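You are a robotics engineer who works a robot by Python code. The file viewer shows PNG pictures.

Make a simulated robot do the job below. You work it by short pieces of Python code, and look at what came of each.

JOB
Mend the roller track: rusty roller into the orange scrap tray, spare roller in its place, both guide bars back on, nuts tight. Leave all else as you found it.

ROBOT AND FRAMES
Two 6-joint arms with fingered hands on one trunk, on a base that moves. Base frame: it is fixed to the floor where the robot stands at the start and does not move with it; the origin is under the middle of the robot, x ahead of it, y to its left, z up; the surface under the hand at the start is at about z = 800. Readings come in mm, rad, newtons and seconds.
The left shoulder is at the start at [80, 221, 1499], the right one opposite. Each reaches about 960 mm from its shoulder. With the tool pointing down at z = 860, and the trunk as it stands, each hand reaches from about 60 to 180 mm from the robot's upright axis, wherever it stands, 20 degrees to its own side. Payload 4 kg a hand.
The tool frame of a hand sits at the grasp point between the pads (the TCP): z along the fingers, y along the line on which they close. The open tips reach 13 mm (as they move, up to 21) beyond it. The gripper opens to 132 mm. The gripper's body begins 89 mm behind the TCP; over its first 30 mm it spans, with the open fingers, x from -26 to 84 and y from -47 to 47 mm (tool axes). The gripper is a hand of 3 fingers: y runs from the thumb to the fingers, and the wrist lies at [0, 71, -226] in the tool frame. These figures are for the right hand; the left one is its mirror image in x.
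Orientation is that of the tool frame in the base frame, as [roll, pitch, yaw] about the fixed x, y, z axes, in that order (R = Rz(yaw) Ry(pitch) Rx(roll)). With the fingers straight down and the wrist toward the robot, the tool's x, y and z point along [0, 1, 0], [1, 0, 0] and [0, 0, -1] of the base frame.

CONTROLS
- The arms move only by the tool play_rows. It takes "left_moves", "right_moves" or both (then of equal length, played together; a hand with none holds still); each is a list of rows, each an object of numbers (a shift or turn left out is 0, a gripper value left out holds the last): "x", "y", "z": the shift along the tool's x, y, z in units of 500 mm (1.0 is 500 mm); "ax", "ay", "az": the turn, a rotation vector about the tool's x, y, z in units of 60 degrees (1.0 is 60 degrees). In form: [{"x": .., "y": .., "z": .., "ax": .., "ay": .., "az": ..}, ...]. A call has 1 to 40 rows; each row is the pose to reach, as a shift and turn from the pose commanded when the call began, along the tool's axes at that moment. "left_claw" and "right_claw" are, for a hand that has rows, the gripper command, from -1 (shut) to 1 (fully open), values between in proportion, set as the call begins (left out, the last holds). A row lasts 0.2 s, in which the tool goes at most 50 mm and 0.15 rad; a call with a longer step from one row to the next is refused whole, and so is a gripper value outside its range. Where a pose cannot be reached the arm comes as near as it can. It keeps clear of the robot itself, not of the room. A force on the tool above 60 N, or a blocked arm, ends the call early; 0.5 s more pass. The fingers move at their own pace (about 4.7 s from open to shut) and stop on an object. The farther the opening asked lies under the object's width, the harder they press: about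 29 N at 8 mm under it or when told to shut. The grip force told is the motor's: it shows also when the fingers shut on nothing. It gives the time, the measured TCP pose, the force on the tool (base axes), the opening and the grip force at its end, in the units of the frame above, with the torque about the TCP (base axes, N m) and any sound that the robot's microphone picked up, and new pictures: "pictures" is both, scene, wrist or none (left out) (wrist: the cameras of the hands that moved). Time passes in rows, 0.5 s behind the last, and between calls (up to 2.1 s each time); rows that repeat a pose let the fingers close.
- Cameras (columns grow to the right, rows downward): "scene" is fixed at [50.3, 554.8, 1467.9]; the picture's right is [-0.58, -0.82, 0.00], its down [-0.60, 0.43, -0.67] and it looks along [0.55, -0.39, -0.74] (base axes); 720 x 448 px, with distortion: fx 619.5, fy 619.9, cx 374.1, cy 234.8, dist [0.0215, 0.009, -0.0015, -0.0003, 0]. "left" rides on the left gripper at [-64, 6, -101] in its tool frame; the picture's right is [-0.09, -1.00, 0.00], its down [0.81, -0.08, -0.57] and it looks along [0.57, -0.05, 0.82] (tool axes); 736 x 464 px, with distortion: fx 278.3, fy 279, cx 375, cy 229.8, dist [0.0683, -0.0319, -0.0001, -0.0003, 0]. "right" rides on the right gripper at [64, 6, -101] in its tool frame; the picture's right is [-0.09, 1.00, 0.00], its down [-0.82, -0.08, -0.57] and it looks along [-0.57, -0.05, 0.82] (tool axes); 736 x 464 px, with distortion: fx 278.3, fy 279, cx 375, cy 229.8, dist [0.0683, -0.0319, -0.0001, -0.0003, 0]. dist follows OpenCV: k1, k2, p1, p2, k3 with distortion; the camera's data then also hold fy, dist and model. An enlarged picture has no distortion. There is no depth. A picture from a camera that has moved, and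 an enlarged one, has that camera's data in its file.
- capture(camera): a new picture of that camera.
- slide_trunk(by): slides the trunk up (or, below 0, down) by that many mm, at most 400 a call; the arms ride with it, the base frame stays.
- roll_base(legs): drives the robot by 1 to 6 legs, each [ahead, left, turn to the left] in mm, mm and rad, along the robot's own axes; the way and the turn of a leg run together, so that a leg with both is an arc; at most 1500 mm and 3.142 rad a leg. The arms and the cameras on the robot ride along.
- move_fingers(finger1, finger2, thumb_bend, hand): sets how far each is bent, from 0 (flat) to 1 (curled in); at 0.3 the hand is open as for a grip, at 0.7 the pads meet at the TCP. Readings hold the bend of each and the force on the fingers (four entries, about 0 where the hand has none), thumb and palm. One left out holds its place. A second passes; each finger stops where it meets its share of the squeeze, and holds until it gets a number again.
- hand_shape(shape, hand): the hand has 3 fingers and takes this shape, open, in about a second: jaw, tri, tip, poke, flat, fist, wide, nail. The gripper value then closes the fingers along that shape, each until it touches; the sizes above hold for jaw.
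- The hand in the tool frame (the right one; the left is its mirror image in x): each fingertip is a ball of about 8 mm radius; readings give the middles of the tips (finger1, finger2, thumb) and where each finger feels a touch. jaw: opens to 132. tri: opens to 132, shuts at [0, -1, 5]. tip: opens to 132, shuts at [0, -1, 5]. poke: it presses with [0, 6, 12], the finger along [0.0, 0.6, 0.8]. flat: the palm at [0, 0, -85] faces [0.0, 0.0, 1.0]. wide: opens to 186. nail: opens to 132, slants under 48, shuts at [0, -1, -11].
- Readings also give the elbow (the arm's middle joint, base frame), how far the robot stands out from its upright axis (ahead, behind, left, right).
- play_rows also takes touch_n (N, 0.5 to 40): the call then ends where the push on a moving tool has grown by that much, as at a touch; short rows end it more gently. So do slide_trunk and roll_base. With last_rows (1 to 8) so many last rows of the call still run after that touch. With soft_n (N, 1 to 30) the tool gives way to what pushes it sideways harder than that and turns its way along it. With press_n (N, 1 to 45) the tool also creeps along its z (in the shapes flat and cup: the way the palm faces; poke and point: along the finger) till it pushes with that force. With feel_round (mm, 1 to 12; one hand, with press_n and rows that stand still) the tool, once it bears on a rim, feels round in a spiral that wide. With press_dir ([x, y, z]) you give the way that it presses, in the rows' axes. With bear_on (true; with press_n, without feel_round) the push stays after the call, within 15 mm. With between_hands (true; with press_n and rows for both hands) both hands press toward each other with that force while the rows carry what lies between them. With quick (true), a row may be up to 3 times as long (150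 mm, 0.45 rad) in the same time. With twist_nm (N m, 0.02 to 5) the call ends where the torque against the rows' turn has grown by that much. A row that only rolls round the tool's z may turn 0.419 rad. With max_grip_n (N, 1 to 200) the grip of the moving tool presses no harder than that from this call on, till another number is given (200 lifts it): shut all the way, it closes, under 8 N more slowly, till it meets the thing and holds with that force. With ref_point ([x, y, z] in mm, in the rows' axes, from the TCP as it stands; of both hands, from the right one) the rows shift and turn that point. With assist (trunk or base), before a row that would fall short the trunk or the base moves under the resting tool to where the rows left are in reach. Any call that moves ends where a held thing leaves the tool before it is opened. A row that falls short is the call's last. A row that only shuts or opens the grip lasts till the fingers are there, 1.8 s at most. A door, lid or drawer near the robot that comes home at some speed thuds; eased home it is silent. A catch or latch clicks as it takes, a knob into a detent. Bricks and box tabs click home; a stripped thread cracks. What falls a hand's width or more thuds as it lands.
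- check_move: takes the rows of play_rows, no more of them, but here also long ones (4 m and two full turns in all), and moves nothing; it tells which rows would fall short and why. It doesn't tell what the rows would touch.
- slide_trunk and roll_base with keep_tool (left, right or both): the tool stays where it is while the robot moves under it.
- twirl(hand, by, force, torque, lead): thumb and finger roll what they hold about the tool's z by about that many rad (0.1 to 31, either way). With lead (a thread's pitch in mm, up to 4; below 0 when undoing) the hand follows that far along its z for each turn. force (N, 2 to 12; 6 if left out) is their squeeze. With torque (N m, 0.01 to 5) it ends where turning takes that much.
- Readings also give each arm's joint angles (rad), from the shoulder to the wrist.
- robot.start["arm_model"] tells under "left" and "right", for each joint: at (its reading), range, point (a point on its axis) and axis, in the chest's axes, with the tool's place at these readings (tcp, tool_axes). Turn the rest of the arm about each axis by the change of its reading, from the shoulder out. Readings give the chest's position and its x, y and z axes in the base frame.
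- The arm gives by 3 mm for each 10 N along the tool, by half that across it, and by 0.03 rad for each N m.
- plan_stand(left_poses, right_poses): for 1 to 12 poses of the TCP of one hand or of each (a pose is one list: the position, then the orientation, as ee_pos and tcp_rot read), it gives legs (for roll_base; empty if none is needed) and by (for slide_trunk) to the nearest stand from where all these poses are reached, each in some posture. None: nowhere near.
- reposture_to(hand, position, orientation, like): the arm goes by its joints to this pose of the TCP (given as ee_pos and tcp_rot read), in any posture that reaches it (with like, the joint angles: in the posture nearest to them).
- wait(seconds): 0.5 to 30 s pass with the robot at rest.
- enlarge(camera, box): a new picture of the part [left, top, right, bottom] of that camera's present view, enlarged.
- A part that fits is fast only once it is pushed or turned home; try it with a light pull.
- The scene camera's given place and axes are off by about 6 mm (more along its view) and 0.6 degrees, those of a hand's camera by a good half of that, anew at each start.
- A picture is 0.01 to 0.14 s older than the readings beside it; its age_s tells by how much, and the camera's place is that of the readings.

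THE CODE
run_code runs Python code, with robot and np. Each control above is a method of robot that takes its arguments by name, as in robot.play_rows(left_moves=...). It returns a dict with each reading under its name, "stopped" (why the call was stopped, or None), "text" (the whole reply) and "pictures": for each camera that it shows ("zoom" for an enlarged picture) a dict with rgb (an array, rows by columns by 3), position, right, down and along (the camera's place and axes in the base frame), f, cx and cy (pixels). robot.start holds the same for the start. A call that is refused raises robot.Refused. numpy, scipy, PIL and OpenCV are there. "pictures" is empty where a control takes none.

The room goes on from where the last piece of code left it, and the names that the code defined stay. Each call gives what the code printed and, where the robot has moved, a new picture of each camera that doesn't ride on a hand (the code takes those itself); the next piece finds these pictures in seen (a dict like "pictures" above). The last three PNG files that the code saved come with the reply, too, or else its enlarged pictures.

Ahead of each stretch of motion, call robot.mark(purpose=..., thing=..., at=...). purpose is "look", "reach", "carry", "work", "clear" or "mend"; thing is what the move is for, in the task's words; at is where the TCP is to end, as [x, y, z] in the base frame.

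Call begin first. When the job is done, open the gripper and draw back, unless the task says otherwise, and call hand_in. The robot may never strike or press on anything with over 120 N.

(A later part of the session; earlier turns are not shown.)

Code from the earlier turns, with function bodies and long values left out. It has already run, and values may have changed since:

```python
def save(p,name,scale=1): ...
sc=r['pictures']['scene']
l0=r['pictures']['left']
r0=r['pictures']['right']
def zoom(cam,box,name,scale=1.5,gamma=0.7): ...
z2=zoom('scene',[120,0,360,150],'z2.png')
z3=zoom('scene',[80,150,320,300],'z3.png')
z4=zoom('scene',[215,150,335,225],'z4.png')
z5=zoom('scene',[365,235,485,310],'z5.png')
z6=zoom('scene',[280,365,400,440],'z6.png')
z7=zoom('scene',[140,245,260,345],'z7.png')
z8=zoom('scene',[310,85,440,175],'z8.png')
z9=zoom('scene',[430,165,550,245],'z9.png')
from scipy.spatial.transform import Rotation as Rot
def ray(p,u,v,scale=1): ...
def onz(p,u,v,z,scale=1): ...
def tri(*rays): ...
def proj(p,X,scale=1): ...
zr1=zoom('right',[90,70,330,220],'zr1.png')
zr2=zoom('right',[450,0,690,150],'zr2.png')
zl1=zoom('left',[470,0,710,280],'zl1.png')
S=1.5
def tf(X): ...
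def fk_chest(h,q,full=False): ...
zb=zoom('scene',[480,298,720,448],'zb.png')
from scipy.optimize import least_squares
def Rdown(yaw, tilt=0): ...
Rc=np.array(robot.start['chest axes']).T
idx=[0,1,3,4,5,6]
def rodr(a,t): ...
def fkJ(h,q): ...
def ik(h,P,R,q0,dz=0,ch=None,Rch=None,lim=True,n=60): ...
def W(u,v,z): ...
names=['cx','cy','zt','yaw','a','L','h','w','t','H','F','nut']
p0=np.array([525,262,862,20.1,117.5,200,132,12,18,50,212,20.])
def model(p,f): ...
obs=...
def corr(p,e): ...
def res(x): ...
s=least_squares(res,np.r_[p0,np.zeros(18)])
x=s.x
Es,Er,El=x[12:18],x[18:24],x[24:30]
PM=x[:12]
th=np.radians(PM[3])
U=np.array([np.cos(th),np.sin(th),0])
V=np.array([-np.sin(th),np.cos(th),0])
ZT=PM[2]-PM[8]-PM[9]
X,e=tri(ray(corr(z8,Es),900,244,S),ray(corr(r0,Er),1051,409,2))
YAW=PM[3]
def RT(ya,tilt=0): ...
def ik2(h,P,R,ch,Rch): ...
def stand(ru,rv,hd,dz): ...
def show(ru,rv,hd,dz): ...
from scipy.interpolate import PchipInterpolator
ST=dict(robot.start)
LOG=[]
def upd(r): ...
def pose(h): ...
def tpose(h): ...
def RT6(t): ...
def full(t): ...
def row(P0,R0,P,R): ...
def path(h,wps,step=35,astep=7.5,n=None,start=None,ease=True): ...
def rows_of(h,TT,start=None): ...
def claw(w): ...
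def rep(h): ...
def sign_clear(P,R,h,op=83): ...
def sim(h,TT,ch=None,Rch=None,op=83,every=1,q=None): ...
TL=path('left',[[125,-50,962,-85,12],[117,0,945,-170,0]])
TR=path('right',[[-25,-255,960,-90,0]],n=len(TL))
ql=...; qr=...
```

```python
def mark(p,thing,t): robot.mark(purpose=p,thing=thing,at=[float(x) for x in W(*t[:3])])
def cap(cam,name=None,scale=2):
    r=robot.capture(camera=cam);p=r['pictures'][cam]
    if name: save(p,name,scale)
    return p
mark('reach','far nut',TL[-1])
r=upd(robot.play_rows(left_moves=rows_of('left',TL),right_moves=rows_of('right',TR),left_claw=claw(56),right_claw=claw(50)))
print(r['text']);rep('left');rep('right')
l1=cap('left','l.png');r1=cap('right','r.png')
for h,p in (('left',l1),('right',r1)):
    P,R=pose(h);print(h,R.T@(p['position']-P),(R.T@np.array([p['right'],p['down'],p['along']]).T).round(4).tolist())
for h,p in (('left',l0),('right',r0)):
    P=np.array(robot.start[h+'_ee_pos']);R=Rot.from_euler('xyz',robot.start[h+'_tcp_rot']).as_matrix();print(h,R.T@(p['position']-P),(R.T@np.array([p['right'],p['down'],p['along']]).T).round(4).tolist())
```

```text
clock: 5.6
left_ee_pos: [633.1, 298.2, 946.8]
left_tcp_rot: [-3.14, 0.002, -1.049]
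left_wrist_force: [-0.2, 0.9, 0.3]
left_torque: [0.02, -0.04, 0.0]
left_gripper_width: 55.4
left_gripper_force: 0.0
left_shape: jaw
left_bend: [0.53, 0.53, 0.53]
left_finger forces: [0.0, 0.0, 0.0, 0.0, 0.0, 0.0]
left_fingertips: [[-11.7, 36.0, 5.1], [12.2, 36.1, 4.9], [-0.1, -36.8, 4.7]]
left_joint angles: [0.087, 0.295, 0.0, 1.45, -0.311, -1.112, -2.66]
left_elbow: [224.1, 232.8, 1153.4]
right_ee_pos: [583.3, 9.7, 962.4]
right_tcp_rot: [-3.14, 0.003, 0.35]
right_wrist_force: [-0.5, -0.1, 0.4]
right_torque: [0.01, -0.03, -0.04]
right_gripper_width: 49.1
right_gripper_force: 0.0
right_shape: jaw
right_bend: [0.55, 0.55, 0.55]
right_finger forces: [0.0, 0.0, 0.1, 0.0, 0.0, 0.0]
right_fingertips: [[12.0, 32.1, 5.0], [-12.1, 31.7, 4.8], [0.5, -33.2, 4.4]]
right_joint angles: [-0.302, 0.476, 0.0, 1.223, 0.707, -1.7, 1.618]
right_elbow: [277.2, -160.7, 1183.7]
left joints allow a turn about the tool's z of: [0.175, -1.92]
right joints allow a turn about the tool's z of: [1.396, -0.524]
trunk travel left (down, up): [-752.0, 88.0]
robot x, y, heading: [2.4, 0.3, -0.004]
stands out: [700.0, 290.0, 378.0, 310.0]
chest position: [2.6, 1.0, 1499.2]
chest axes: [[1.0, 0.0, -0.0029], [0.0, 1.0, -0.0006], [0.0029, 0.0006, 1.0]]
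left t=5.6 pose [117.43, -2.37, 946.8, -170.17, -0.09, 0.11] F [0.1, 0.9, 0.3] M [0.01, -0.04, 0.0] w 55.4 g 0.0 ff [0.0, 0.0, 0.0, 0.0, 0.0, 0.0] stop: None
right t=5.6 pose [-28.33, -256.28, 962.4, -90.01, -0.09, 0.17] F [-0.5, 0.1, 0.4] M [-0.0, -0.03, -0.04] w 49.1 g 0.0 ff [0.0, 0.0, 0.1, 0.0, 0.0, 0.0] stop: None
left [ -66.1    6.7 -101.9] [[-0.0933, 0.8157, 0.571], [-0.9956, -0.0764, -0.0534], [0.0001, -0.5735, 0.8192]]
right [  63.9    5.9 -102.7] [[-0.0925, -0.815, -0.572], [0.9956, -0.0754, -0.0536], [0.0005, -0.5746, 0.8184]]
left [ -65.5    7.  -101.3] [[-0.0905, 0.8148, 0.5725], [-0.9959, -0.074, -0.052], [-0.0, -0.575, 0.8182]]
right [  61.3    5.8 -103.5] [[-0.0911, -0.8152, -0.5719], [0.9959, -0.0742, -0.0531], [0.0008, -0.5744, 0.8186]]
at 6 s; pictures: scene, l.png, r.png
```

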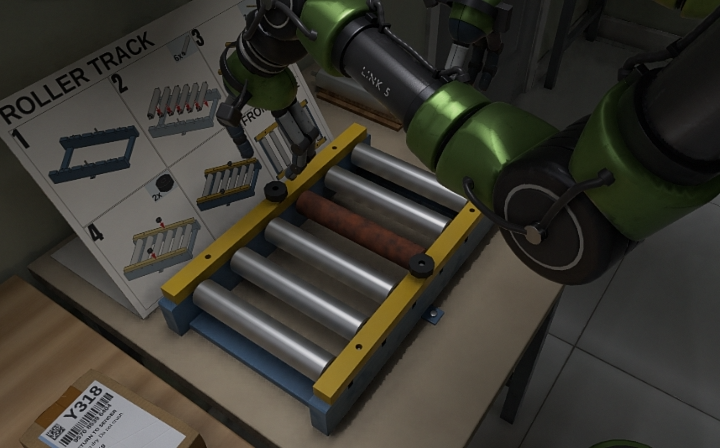

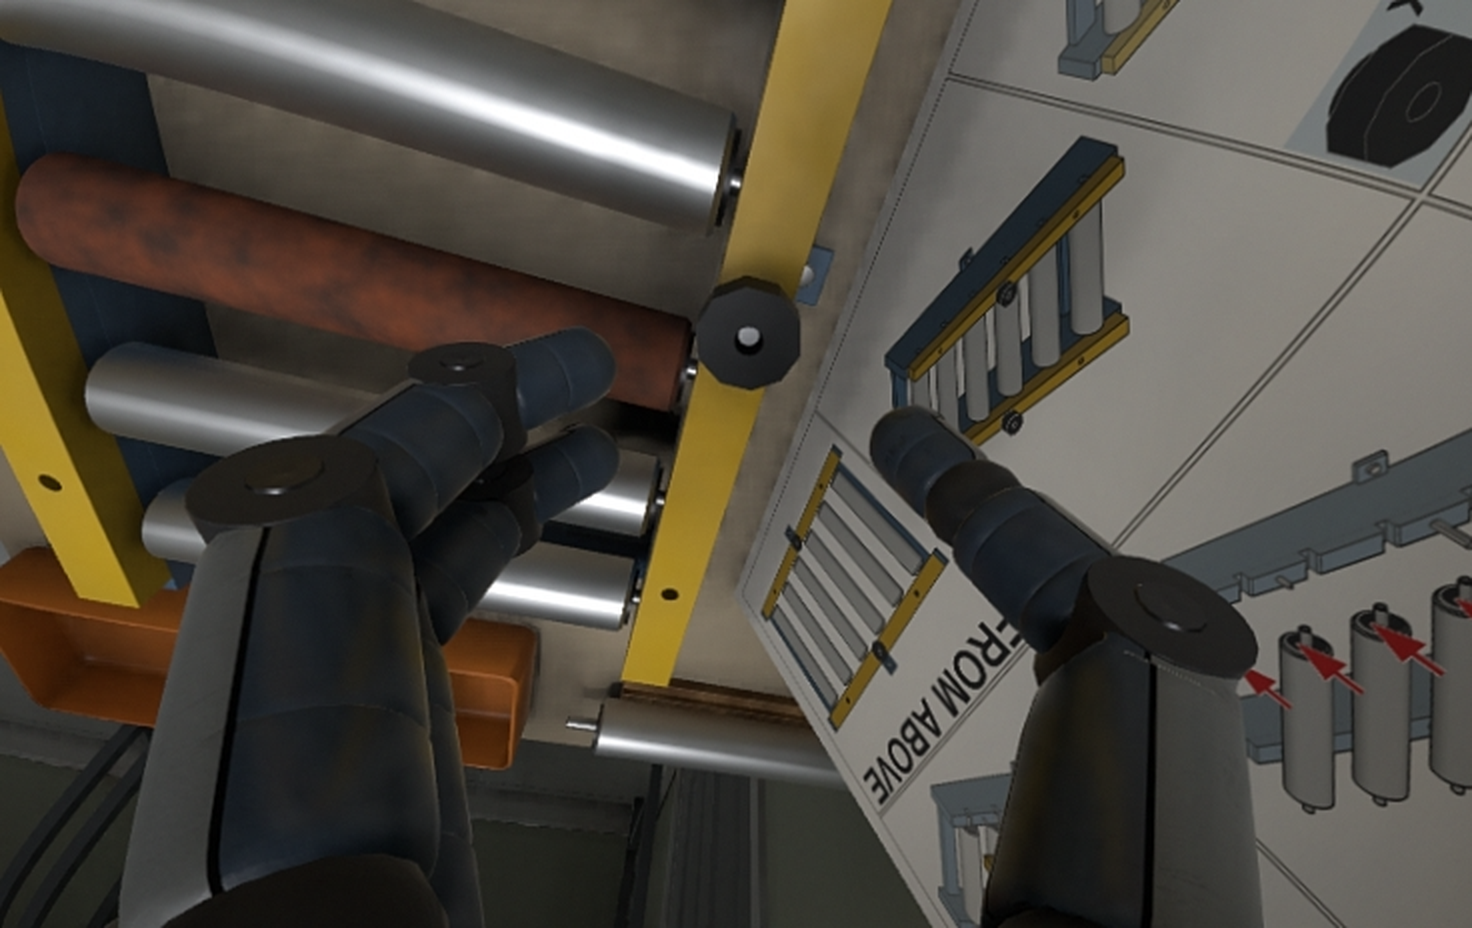

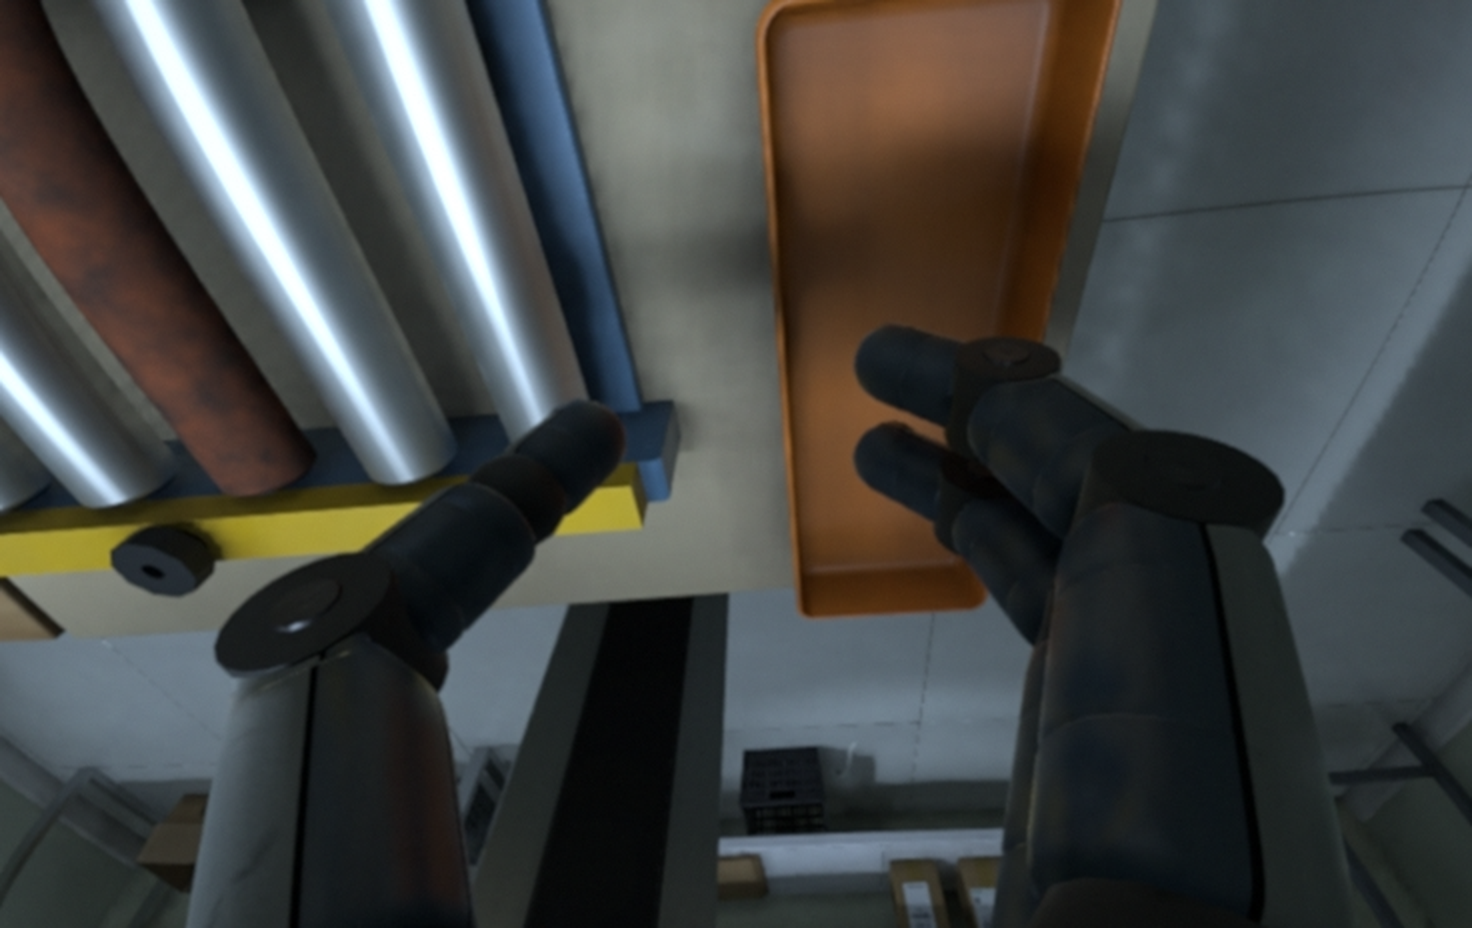

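```python
def toolcam(h,p):
    sx=-1 if h=='left' else 1
    q={k:v for k,v in p.items()}
    al=np.array([-sx*0.5715,-0.0533,0.8189]);al/=np.linalg.norm(al); rt=np.array([-0.0928,sx*0.9957,0]);rt-=al*(rt@al);rt/=np.linalg.norm(rt)
    q.update(position=np.array([sx*64,6,-101.]),along=al,right=rt,down=np.cross(al,rt));return q
def onx(p,u,v,x,scale=1):
    o,d=ray(p,u,v,scale); return o+d*(x-o[0])/d[0]
tl=toolcam('left',l1)
print(proj(tl,ST['left_fingertips'],2))
for n,u,v,x in [('tip',583,362,-12),('dip',458,362,-22),('pip',280,473,-25),('thumb tip',905,445,0),('thumb dip',970,505,0),('thumb pip',1172,605,-13)]: print(n,onx(tl,u,v,x,2))
print(proj(toolcam('right',r1),ST['right_fingertips'],2))
print(proj(corr(l1,El),[W(116.9,0,896.7),W(116.9,-131.9,879.2),W(-116.9,-131.9,879.2)],2))
zl2=zoom('left',[310,125,440,207],'z1.png')
zl3=zoom('left',[190,140,530,300],'z2.png')
z10=zoom('scene',[215,110,355,210],'z3.png')
tipsL1=np.array(ST['left_fingertips']);poseL1=pose('left');poseR1=pose('right');tipsR1=np.array(ST['right_fingertips'])
def fkpose(h):
    P,R=fk_chest(h,ST[h+'_joint angles']);Rch=np.array(ST['chest axes']).T
    return Rch@P+ST['chest position'],Rch@R
for h in ('left','right'): print(h,tf(fkpose(h)[0]))
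```

```text
[[581.3 359.8]
 [589.3 456. ]
 [914.3 436.3]]
tip [-12.   35.3   3.6]
dip [-22.   47.6 -20.4]
pip [-25.   50.5 -53.8]
thumb tip [  0.  -33.9   0.9]
thumb dip [  0.  -41.8 -18.6]
thumb pip [-13.  -51.9 -52.5]
[[900.5 360.4]
 [892.2 457.4]
 [601.8 434.3]]
[[750.7 335.2]
 [672.7 592.3]
 [ 48.  483.4]]
z1.png (461, 736, 3) {'position': array([ 594.3,  351.9, 1048.8]), 'right': array([0.8, 0.6, 0. ]), 'down': array([ 0.5, -0.7,  0.6]), 'along': array([ 0.3, -0.5, -0.8]), 'f': 1582.2, 'cx': 367.9, 'cy': 589.0, 'age_s': 0.027}
z2.png (461, 736, 3) {'position': array([ 594.3,  351.9, 1048.8]), 'right': array([0.8, 0.6, 0. ]), 'down': array([ 0.5, -0.7,  0.6]), 'along': array([ 0.3, -0.5, -0.8]), 'f': 615.0, 'cx': 399.3, 'cy': 251.5, 'age_s': 0.027}
z3.png (450, 720, 3) {'position': array([  50.3,  554.8, 1467.9]), 'right': array([-0.6, -0.8,  0. ]), 'down': array([-0.6,  0.4, -0.7]), 'along': array([ 0.6, -0.4, -0.7]), 'f': 2794.8, 'cx': 761.1, 'cy': 561.4, 'age_s': 0.039}
left [111.2   1.2 948.6]
right [ -33.6 -254.5  964.6]
at 6 s; pictures: z1.png, z2.png, z3.png
```

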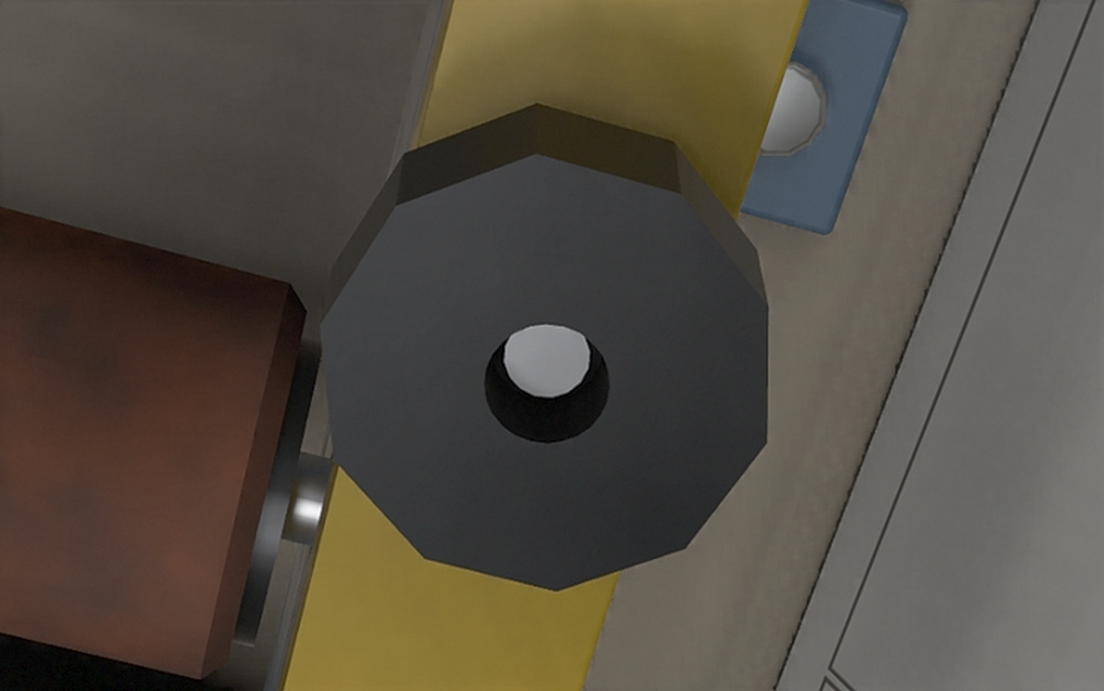

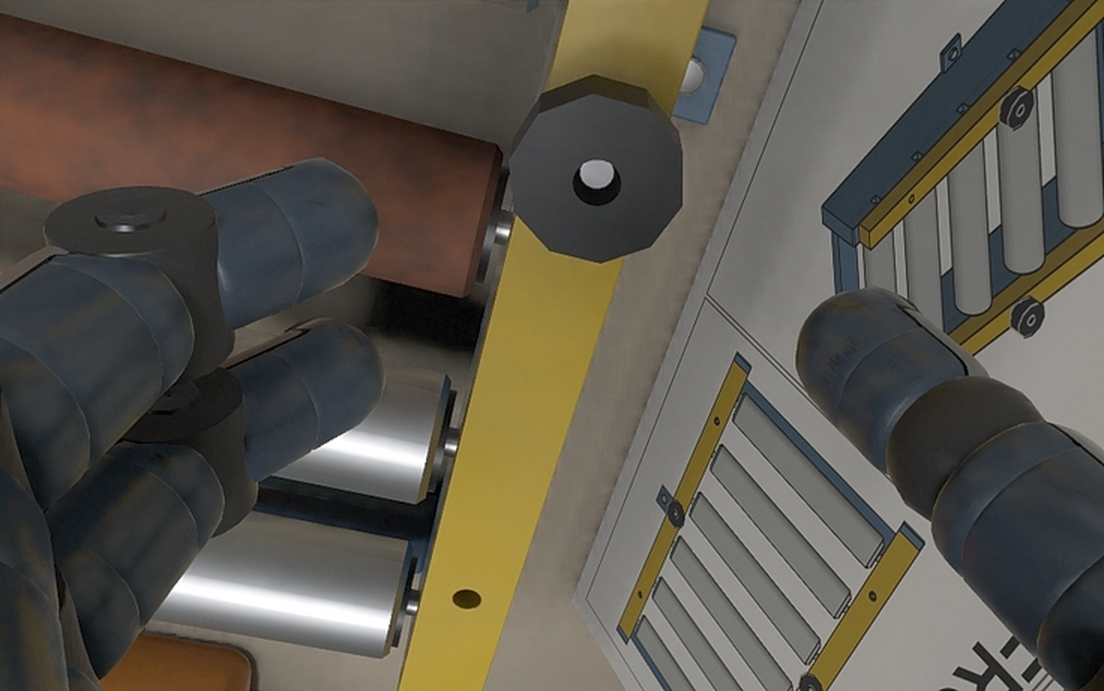

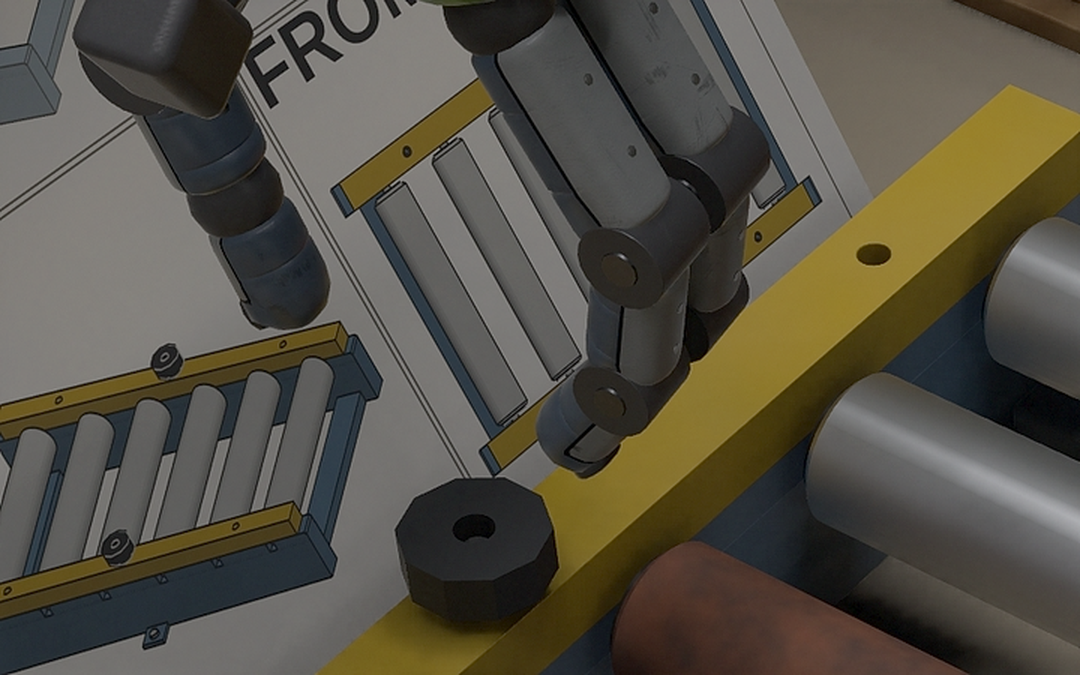

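```python
zr3=zoom('right',[0,190,360,320],'z1.png')
mark('reach','far nut',[117,0,945])
r=upd(robot.roll_base(legs=[[99,1,0.4065]],keep_tool='both'))
print(r['text']);rep('left');rep('right')
l2=cap('left','l.png');r2=cap('right','r.png')
def camrel(h,p):
    P,R=pose(h);print(h,'cam in tool',R.T@(p['position']-P),'fk',tf(fkpose(h)[0]))
camrel('left',l2);camrel('right',r2)
```

```text
z1.png (461, 736, 3) {'position': array([ 645.7,   26. , 1064.9]), 'right': array([ 0.3, -1. , -0. ]), 'down': array([-0.8, -0.2,  0.6]), 'along': array([-0.6, -0.1, -0.8]), 'f': 579.6, 'cx': 766.9, 'cy': 178.5, 'age_s': 0.028}
clock: 9.6
left_ee_pos: [633.3, 297.9, 946.5]
left_tcp_rot: [-3.138, -0.001, -1.047]
left_wrist_force: [0.9, 0.2, -1.0]
left_torque: [0.0, 0.02, -0.01]
left_gripper_width: 55.4
left_gripper_force: 0.1
left_shape: jaw
left_bend: [0.53, 0.53, 0.53]
left_finger forces: [0.0, 0.0, 0.0, 0.1, 0.0, 0.0]
left_fingertips: [[-11.7, 36.0, 5.1], [12.2, 36.1, 4.9], [-0.1, -36.8, 4.7]]
left_joint angles: [-0.391, 0.283, 0.0, 1.466, -0.356, -1.134, -2.581]
left_elbow: [225.2, 259.2, 1147.7]
right_ee_pos: [584.0, 8.0, 962.6]
right_tcp_rot: [3.14, -0.002, 0.346]
right_wrist_force: [-0.4, 0.9, 0.3]
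right_torque: [0.02, 0.02, 0.02]
right_gripper_width: 49.1
right_gripper_force: 0.1
right_shape: jaw
right_bend: [0.55, 0.55, 0.55]
right_finger forces: [0.1, 0.1, 0.1, 0.0, 0.1, 0.0]
right_fingertips: [[12.0, 32.1, 5.0], [-12.1, 31.7, 4.8], [0.5, -33.2, 4.4]]
right_joint angles: [0.147, -0.042, 0.0, 1.916, 0.731, -1.855, 1.702]
right_elbow: [277.5, -142.1, 1124.5]
trunk travel left (down, up): [-752.0, 88.0]
robot x, y, heading: [96.5, 22.1, 0.404]
stands out: [674.0, 290.0, 314.0, 331.0]
chest position: [99.3, 20.5, 1499.0]
chest axes: [[0.9196, 0.3928, -0.002], [-0.3928, 0.9196, 0.0005], [0.0021, 0.0003, 1.0]]
left t=9.6 pose [117.52, -2.72, 946.5, -170.05, -0.21, -0.06] F [0.9, -0.1, -1.0] M [0.01, 0.02, -0.01] w 55.4 g 0.1 ff [0.0, 0.0, 0.0, 0.1, 0.0, 0.0] stop: None
right t=9.6 pose [-28.25, -258.11, 962.6, -90.24, 0.09, -0.11] F [-0.1, 1.0, 0.3] M [0.03, 0.01, 0.02] w 49.1 g 0.1 ff [0.1, 0.1, 0.1, 0.0, 0.1, 0.0] stop: None
left cam in tool [ -63.4    8.7 -102.1] fk [112.9  -4.5 948.9]
right cam in tool [  64.5    7.3 -102. ] fk [ -32.6 -259.8  963.7]
at 10 s; pictures: scene, z1.png, l.png, r.png
```

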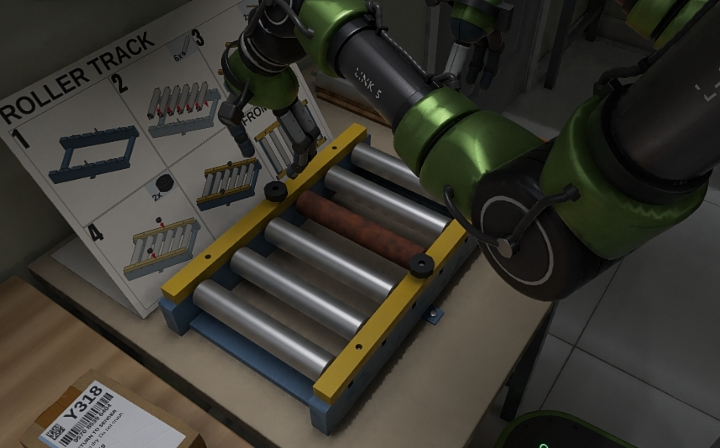

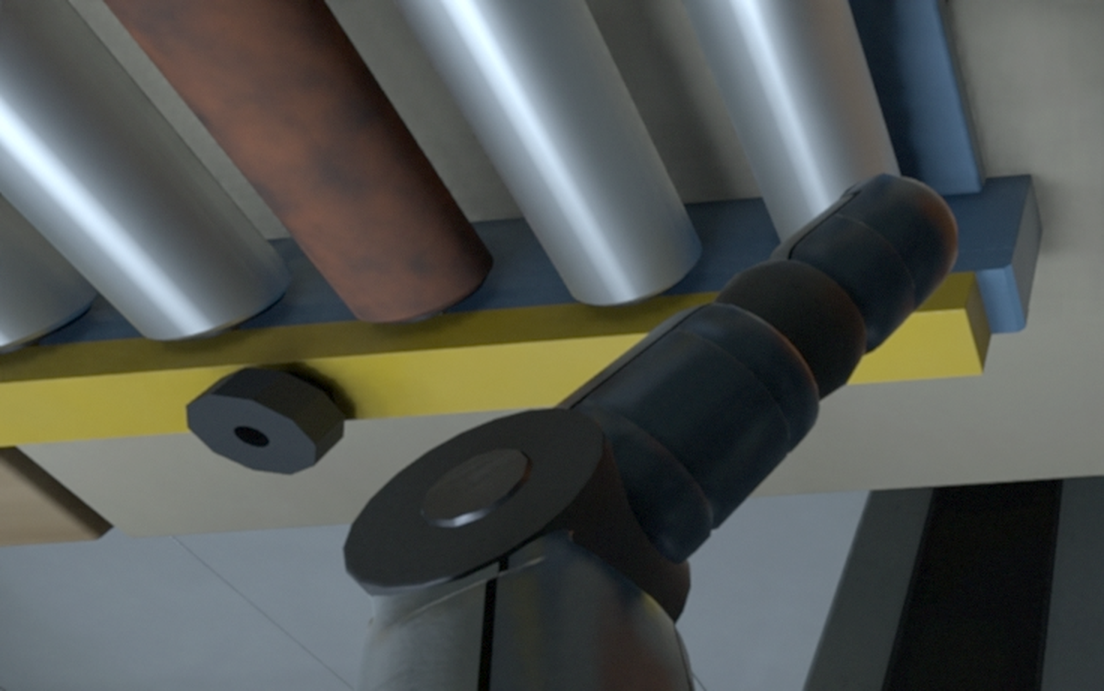

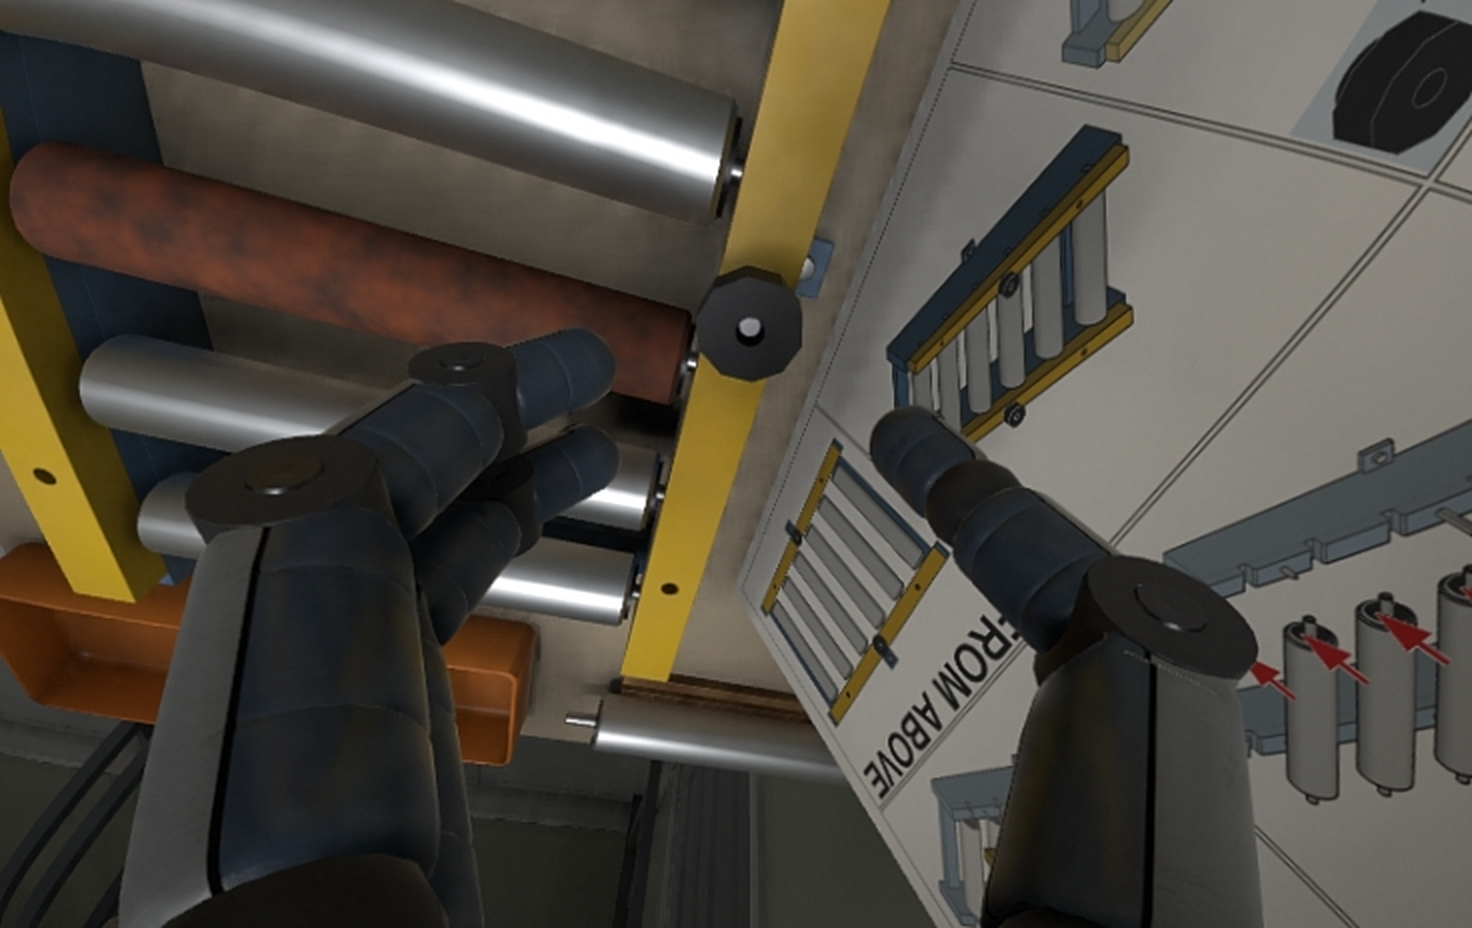

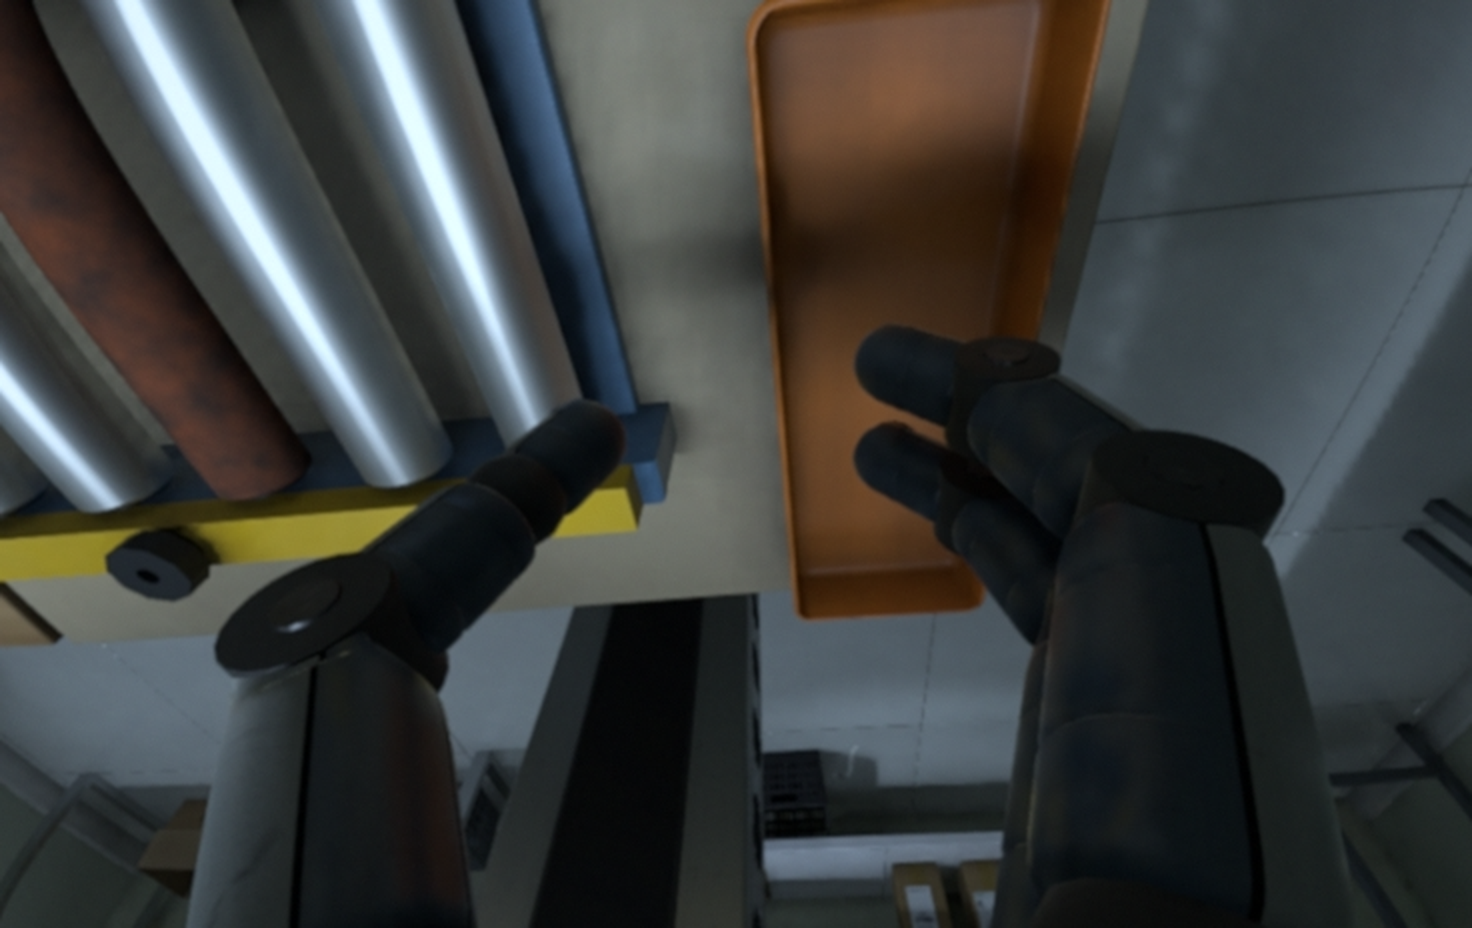

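```python
zl4=zoom('left',[310,120,440,202],'z1.png')
zl5=zoom('left',[260,150,480,288],'z2.png')
def mount(h):
    t=toolcam(h,{});return t['position'],np.array([t['right'],t['down'],t['along']]).T
def campose(h,p):
    mp,mR=mount(h);Rm=Rot.from_matrix(np.array([p['right'],p['down'],p['along']]).T).as_matrix()
    R=Rm@mR.T;return np.array(p['position'])-R@mp,R
def to6(P,R):
    e=Rot.from_matrix(R).as_euler('xyz',degrees=True);ya=(e[2]-90-YAW+270)%360-270
    return np.r_[tf(P),ya,(180-e[0]+180)%360-180,e[1]]
for h,p in (('left',l0),('left',l1),('left',l2),('right',r0),('right',r1),('right',r2)): print(h,to6(*campose(h,p)).round(2).tolist())
print(tf(onz(zl2,546.5,382.5,896.7,S)), tf(onz(l1,748.5,340.5,896.7,2)),tf(onz(l2,750,331.5,896.7,2)))
print(tf(onz(l1,669.5,594,879.2,2)),tf(onz(l2,669.5,588.5,879.2,2)),tf(onz(zl1,484,247,879.2,S)))
print(tf(onz(l1,49.5,482.5,879.2,2)),tf(onz(l2,44.5,476,879.2,2)),tf(onz(zr1,238,156,879.2,S)))
print(tf(onz(zr3,252,436,896.7,S)),tf(onz(r1,153,571,896.7,2)),tf(onz(r2,148,576,896.7,2)))
```

```text
z1.png (461, 736, 3) {'position': array([ 593.7,  348.4, 1048.5]), 'right': array([0.8, 0.6, 0. ]), 'down': array([ 0.5, -0.7,  0.6]), 'along': array([ 0.3, -0.5, -0.8]), 'f': 1582.2, 'cx': 367.9, 'cy': 617.1, 'age_s': 0.02}
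z2.png (461, 736, 3) {'position': array([ 593.7,  348.4, 1048.5]), 'right': array([0.8, 0.6, 0. ]), 'down': array([ 0.5, -0.7,  0.6]), 'along': array([ 0.3, -0.5, -0.8]), 'f': 936.2, 'cx': 384.1, 'cy': 266.1, 'age_s': 0.02}
left [180.3, -108.71, 969.64, -20.08, 28.62, -0.07]
left [116.37, -0.37, 947.64, -170.14, -0.08, 0.15]
left [115.22, -3.81, 947.67, -170.05, -0.33, -0.12]
right [-15.7, -214.74, 947.87, -20.01, -0.08, 0.14]
right [-28.5, -256.16, 964.15, -89.99, -0.12, 0.21]
right [-27.99, -259.13, 963.73, -90.35, 0.0, 0.02]
[116.2  -0.8 896.7] [115.9  -0.5 896.7] [114.7  -1.4 896.7]
[ 114.9 -131.7  879.2] [ 113.7 -132.5  879.2] [ 117.2 -133.3  879.2]
[-116.4 -129.9  879.2] [-116.9 -130.3  879.2] [-118.9 -132.   879.2]
[-116.2    0.4  896.7] [-115.7    0.3  896.7] [-114.8   -0.2  896.7]
at 10 s; pictures: z1.png, z2.png
```

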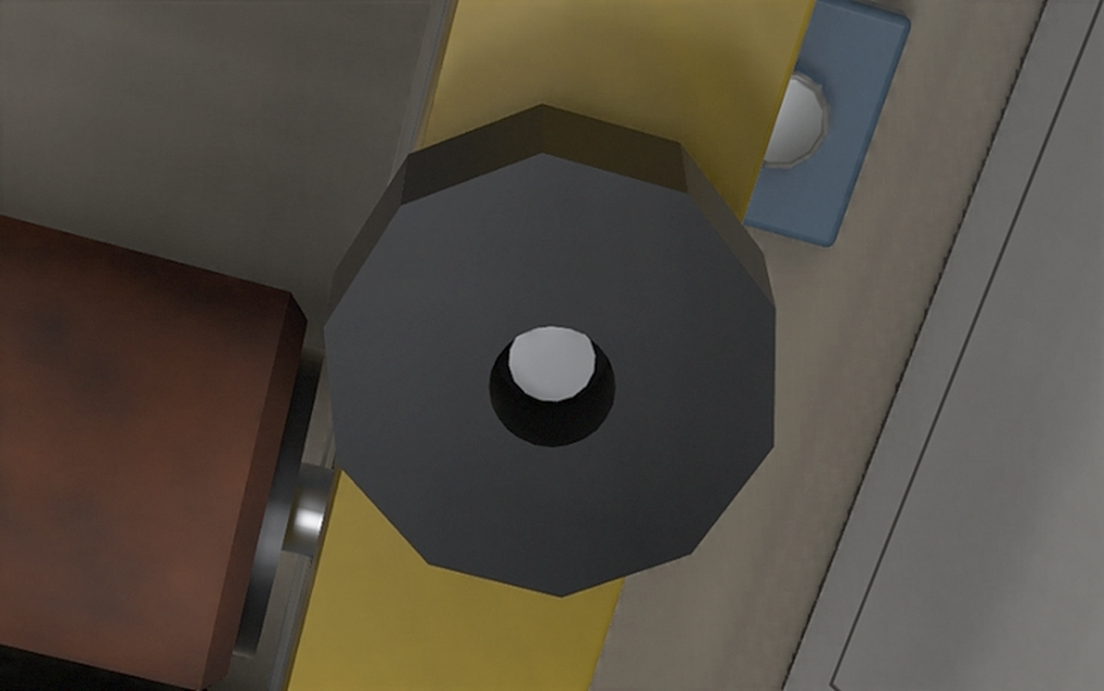

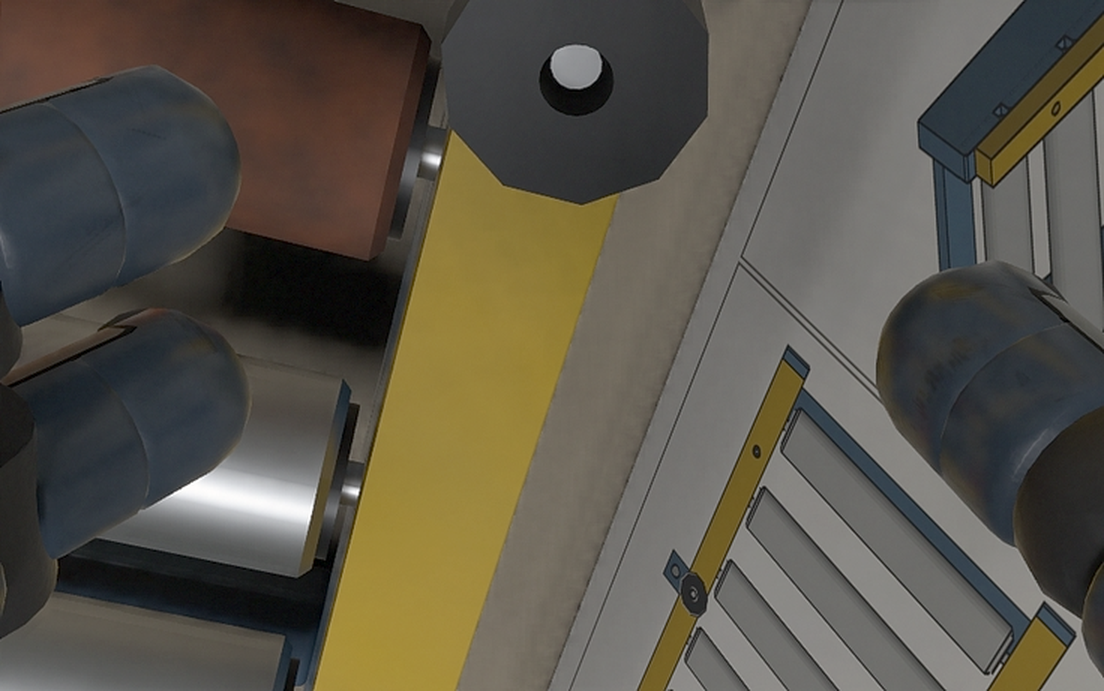

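```python
t5=toolcam('left',zl5);print(proj(t5,tipsL1,S),proj(t5,[[-12,36,5],[12,36,5],[0,-36.8,4.4]],S))
t4=toolcam('left',zl4)
vs=[(545,153),(688,193),(775,306),(773,447),(692,553),(563,597),(430,564),(337,464),(324,327),(401,205)]
X=np.array([onz(t4,u,v,50.5,S) for u,v in vs]);c=X.mean(0);print(c,np.linalg.norm(X-c,axis=1),onz(t4,552,386,50.5,S))
ang=np.arctan2((X-c)[:,1],(X-c)[:,0]);print('vertex angle',np.degrees(np.angle(np.exp(10j*ang).mean())/10))
Xw=np.array([tf(onz(zl4,u,v,896.7,S)) for u,v in vs]);c=Xw.mean(0);ang=np.arctan2((Xw-c)[:,1],(Xw-c)[:,0]);print(c,'vertex angle track',np.degrees(np.angle(np.exp(10j*ang).mean())/10))
for z in (55,56,57,58):print('stud top',z,onz(t4,552,362,z,S))
print('hole dia',np.linalg.norm(onz(t4,489,386,50.5,S)-onz(t4,616,386,50.5,S)),'stud top dia',np.linalg.norm(onz(t4,509,362,56,S)-onz(t4,596,362,56,S)))
for z in (61,62,63,64):print('nut lower vertex',z,onz(t4,543,104,z,S),X[0])
# roller radius and height: tangent rays of the rusty roller's far end from the left and scene cameras
def line_dist(o,d,p,a):
    n=np.cross(d,a);n/=np.linalg.norm(n);return (p-o)@n
zz=corr(z4,Es);z5c=corr(z5,Es)
rays=[ray(zl2,150,247,S),ray(zl2,100,656,S),ray(zz,950,412,S),ray(zz,850,612,S),ray(z5c,430,63,S),ray(z5c,200,218,S),ray(zl1,700,543,S),ray(zl1,620,676,S)]
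s=least_squares(lambda x:[abs(line_dist(o,d,W(0,x[0],x[1]),U))-x[2] for o,d in rays],[-33,856,20]);print(s.x,s.fun)
print('rusty end',tf(onz(zl2,290,283,850,S)),tf(onz(zl2,307,312,850,S)),tf(onz(zl2,321,345,850,S)),'bar edge',tf(onz(zl2,336,466,879.2,S)),tf(onz(zl2,618,575,879.2,S)))
for ya in range(-186,-20,18): sim('left',[[116,-1,895,ya]],op=40,q=ik2('left',W(116,0,895),RT(ya),np.array(ST['chest position']),np.array(ST['chest axes']).T)[0])
```

```text
[[153.  149. ]
 [172.1 389.1]
 [987.3 339.9]] [[152.4 146.2]
 [173.3 386.8]
 [987.8 342.6]]
[-2.3  0.2 50.5] [15.7 15.7 15.7 15.6 15.7 15.7 15.7 15.8 15.7 15.7] [-2.4  0.3 50.5]
vertex angle -7.794257967953262
[115.   -1.8 896.7] vertex angle track -0.32255412481700596
stud top 55 [-2.3  0.3 55. ]
stud top 56 [-1.9  0.2 56. ]
stud top 57 [-1.5  0.2 57. ]
stud top 58 [-1.1  0.1 58. ]
hole dia 8.538694293087222 stud top dia 6.024862602149208
nut lower vertex 61 [-17.9   2.3  61. ] [-17.9   2.1  50.5]
nut lower vertex 62 [-17.6   2.3  62. ] [-17.9   2.1  50.5]
nut lower vertex 63 [-17.3   2.3  63. ] [-17.9   2.1  50.5]
nut lower vertex 64 [-17.1   2.2  64. ] [-17.9   2.1  50.5]
[-34.1 854.9  17.8] [-0.1  0.2  0.1 -0.5 -0.3  0.5  0.1  0.1]
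rusty end [ 97.4 -16.9 850. ] [ 99.4 -19.1 850. ] [101.2 -21.7 850. ] bar edge [104.1 -18.9 879.2] [127.9 -22.3 879.2]
0 [ 116.   -1.  895. -186.    0.    0.] e=0 [-0.34, 0.28, 1.32, -0.15, -0.91, -2.91] sign 44
0 [ 116.   -1.  895. -168.    0.    0.] e=0 [-0.39, 0.3, 1.29, -0.4, -1.0, -2.48] sign 45
0 [ 116.   -1.  895. -150.    0.    0.] e=0 [-0.42, 0.34, 1.22, -0.58, -1.15, -2.13] sign 48
0 [ 116.   -1.  895. -132.    0.    0.] e=0 [-0.44, 0.41, 1.13, -0.67, -1.32, -1.82] sign 53
0 [ 116.   -1.  895. -114.    0.    0.] e=0 [-0.45, 0.48, 1.01, -0.7, -1.5, -1.54] sign 60
0 [116.  -1. 895. -96.   0.   0.] e=0 [-0.44, 0.57, 0.87, -0.67, -1.65, -1.27] sign 63
0 [116.  -1. 895. -78.   0.   0.] e=0 [-0.43, 0.66, 0.71, -0.58, -1.76, -0.99] sign 55
0 [116.  -1. 895. -60.   0.   0.] e=0 [-0.4, 0.77, 0.51, -0.44, -1.82, -0.69] sign 49
0 [116.  -1. 895. -42.   0.   0.] e=2 [-0.37, 0.89, 0.27, -0.27, -1.8, -0.39] sign 44
0 [116.  -1. 895. -24.   0.   0.] e=7 [-0.34, 1.01, 0.03, -0.09, -1.71, -0.12] sign 42
at 10 s; pictures: none, as the robot has not moved
```

```python
CMD={'left':np.array([116.2,-3.2,947.1,-170.05,-0.15,0.0]),'right':np.array([-28.1,-258.6,963.2,-90.25,0,0])}
def play(h,TT,w=None,**kw):
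    TT=np.array([full(t) for t in TT]);a={h+'_moves':rows_of(h,TT,CMD[h])}
    if w is not None:a[h+'_claw']=claw(w)
    r=upd(robot.play_rows(**a,**kw))
    CMD[h]=TT[-1].copy()
    if r['stopped']: print('STOPPED',r['stopped']);CMD[h]=tpose(h)
    extra(r);rep(h);return r
KNOWN=set(robot.start.keys())
def extra(r):
    for k,v in r.items():
        if k not in KNOWN and 'joints allow' not in k: print('  >>',k,v)
def go(h,wps,w=None,step=35,astep=7.5,n=None,pre=0,post=0,**kw):
    TT=list(path(h,wps,step,astep,n,start=CMD[h]))
    return play(h,[CMD[h]]*pre+TT+[TT[-1]]*post,w,**kw)
def hold(h,w=None,n=1,**kw): return play(h,[CMD[h]]*n,w,**kw)
NF=np.array([116.2,-0.2,895.6])
mark('reach','far nut',NF)
go('left',[[116.2,-0.2,915,-162],[*NF,-162]],w=44,step=20)
zl6=zoom('left',[260,130,500,280],'z1.png');print(to6(*campose('left',zl6)))
z11=zoom('scene',[215,145,335,220],'z2.png')
```

```text
left t=11.3 pose [116.21, 1.27, 895.2, -162.26, -0.03, 0.0] F [0.2, -0.4, 0.6] M [0.01, -0.01, -0.03] w 43.4 g 0.0 ff [0.0, 0.0, 0.1, 0.0, 0.1, 0.0] stop: None
z1.png (461, 736, 3) {'position': array([586. , 347.4, 995.4]), 'right': array([0.7, 0.7, 0. ]), 'down': array([ 0.6, -0.6,  0.6]), 'along': array([ 0.4, -0.4, -0.8]), 'f': 862.4, 'cx': 352.6, 'cy': 306.0, 'age_s': 0.026}
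[ 115.6    0.7  894.6 -162.2   -0.2   -0.1]
z2.png (450, 720, 3) {'position': array([  50.3,  554.8, 1467.9]), 'right': array([-0.6, -0.8,  0. ]), 'down': array([-0.6,  0.4, -0.7]), 'along': array([ 0.6, -0.4, -0.7]), 'f': 3723.3, 'cx': 954.4, 'cy': 538.5, 'age_s': 0.039}
at 11 s; pictures: scene, z1.png, z2.png
```

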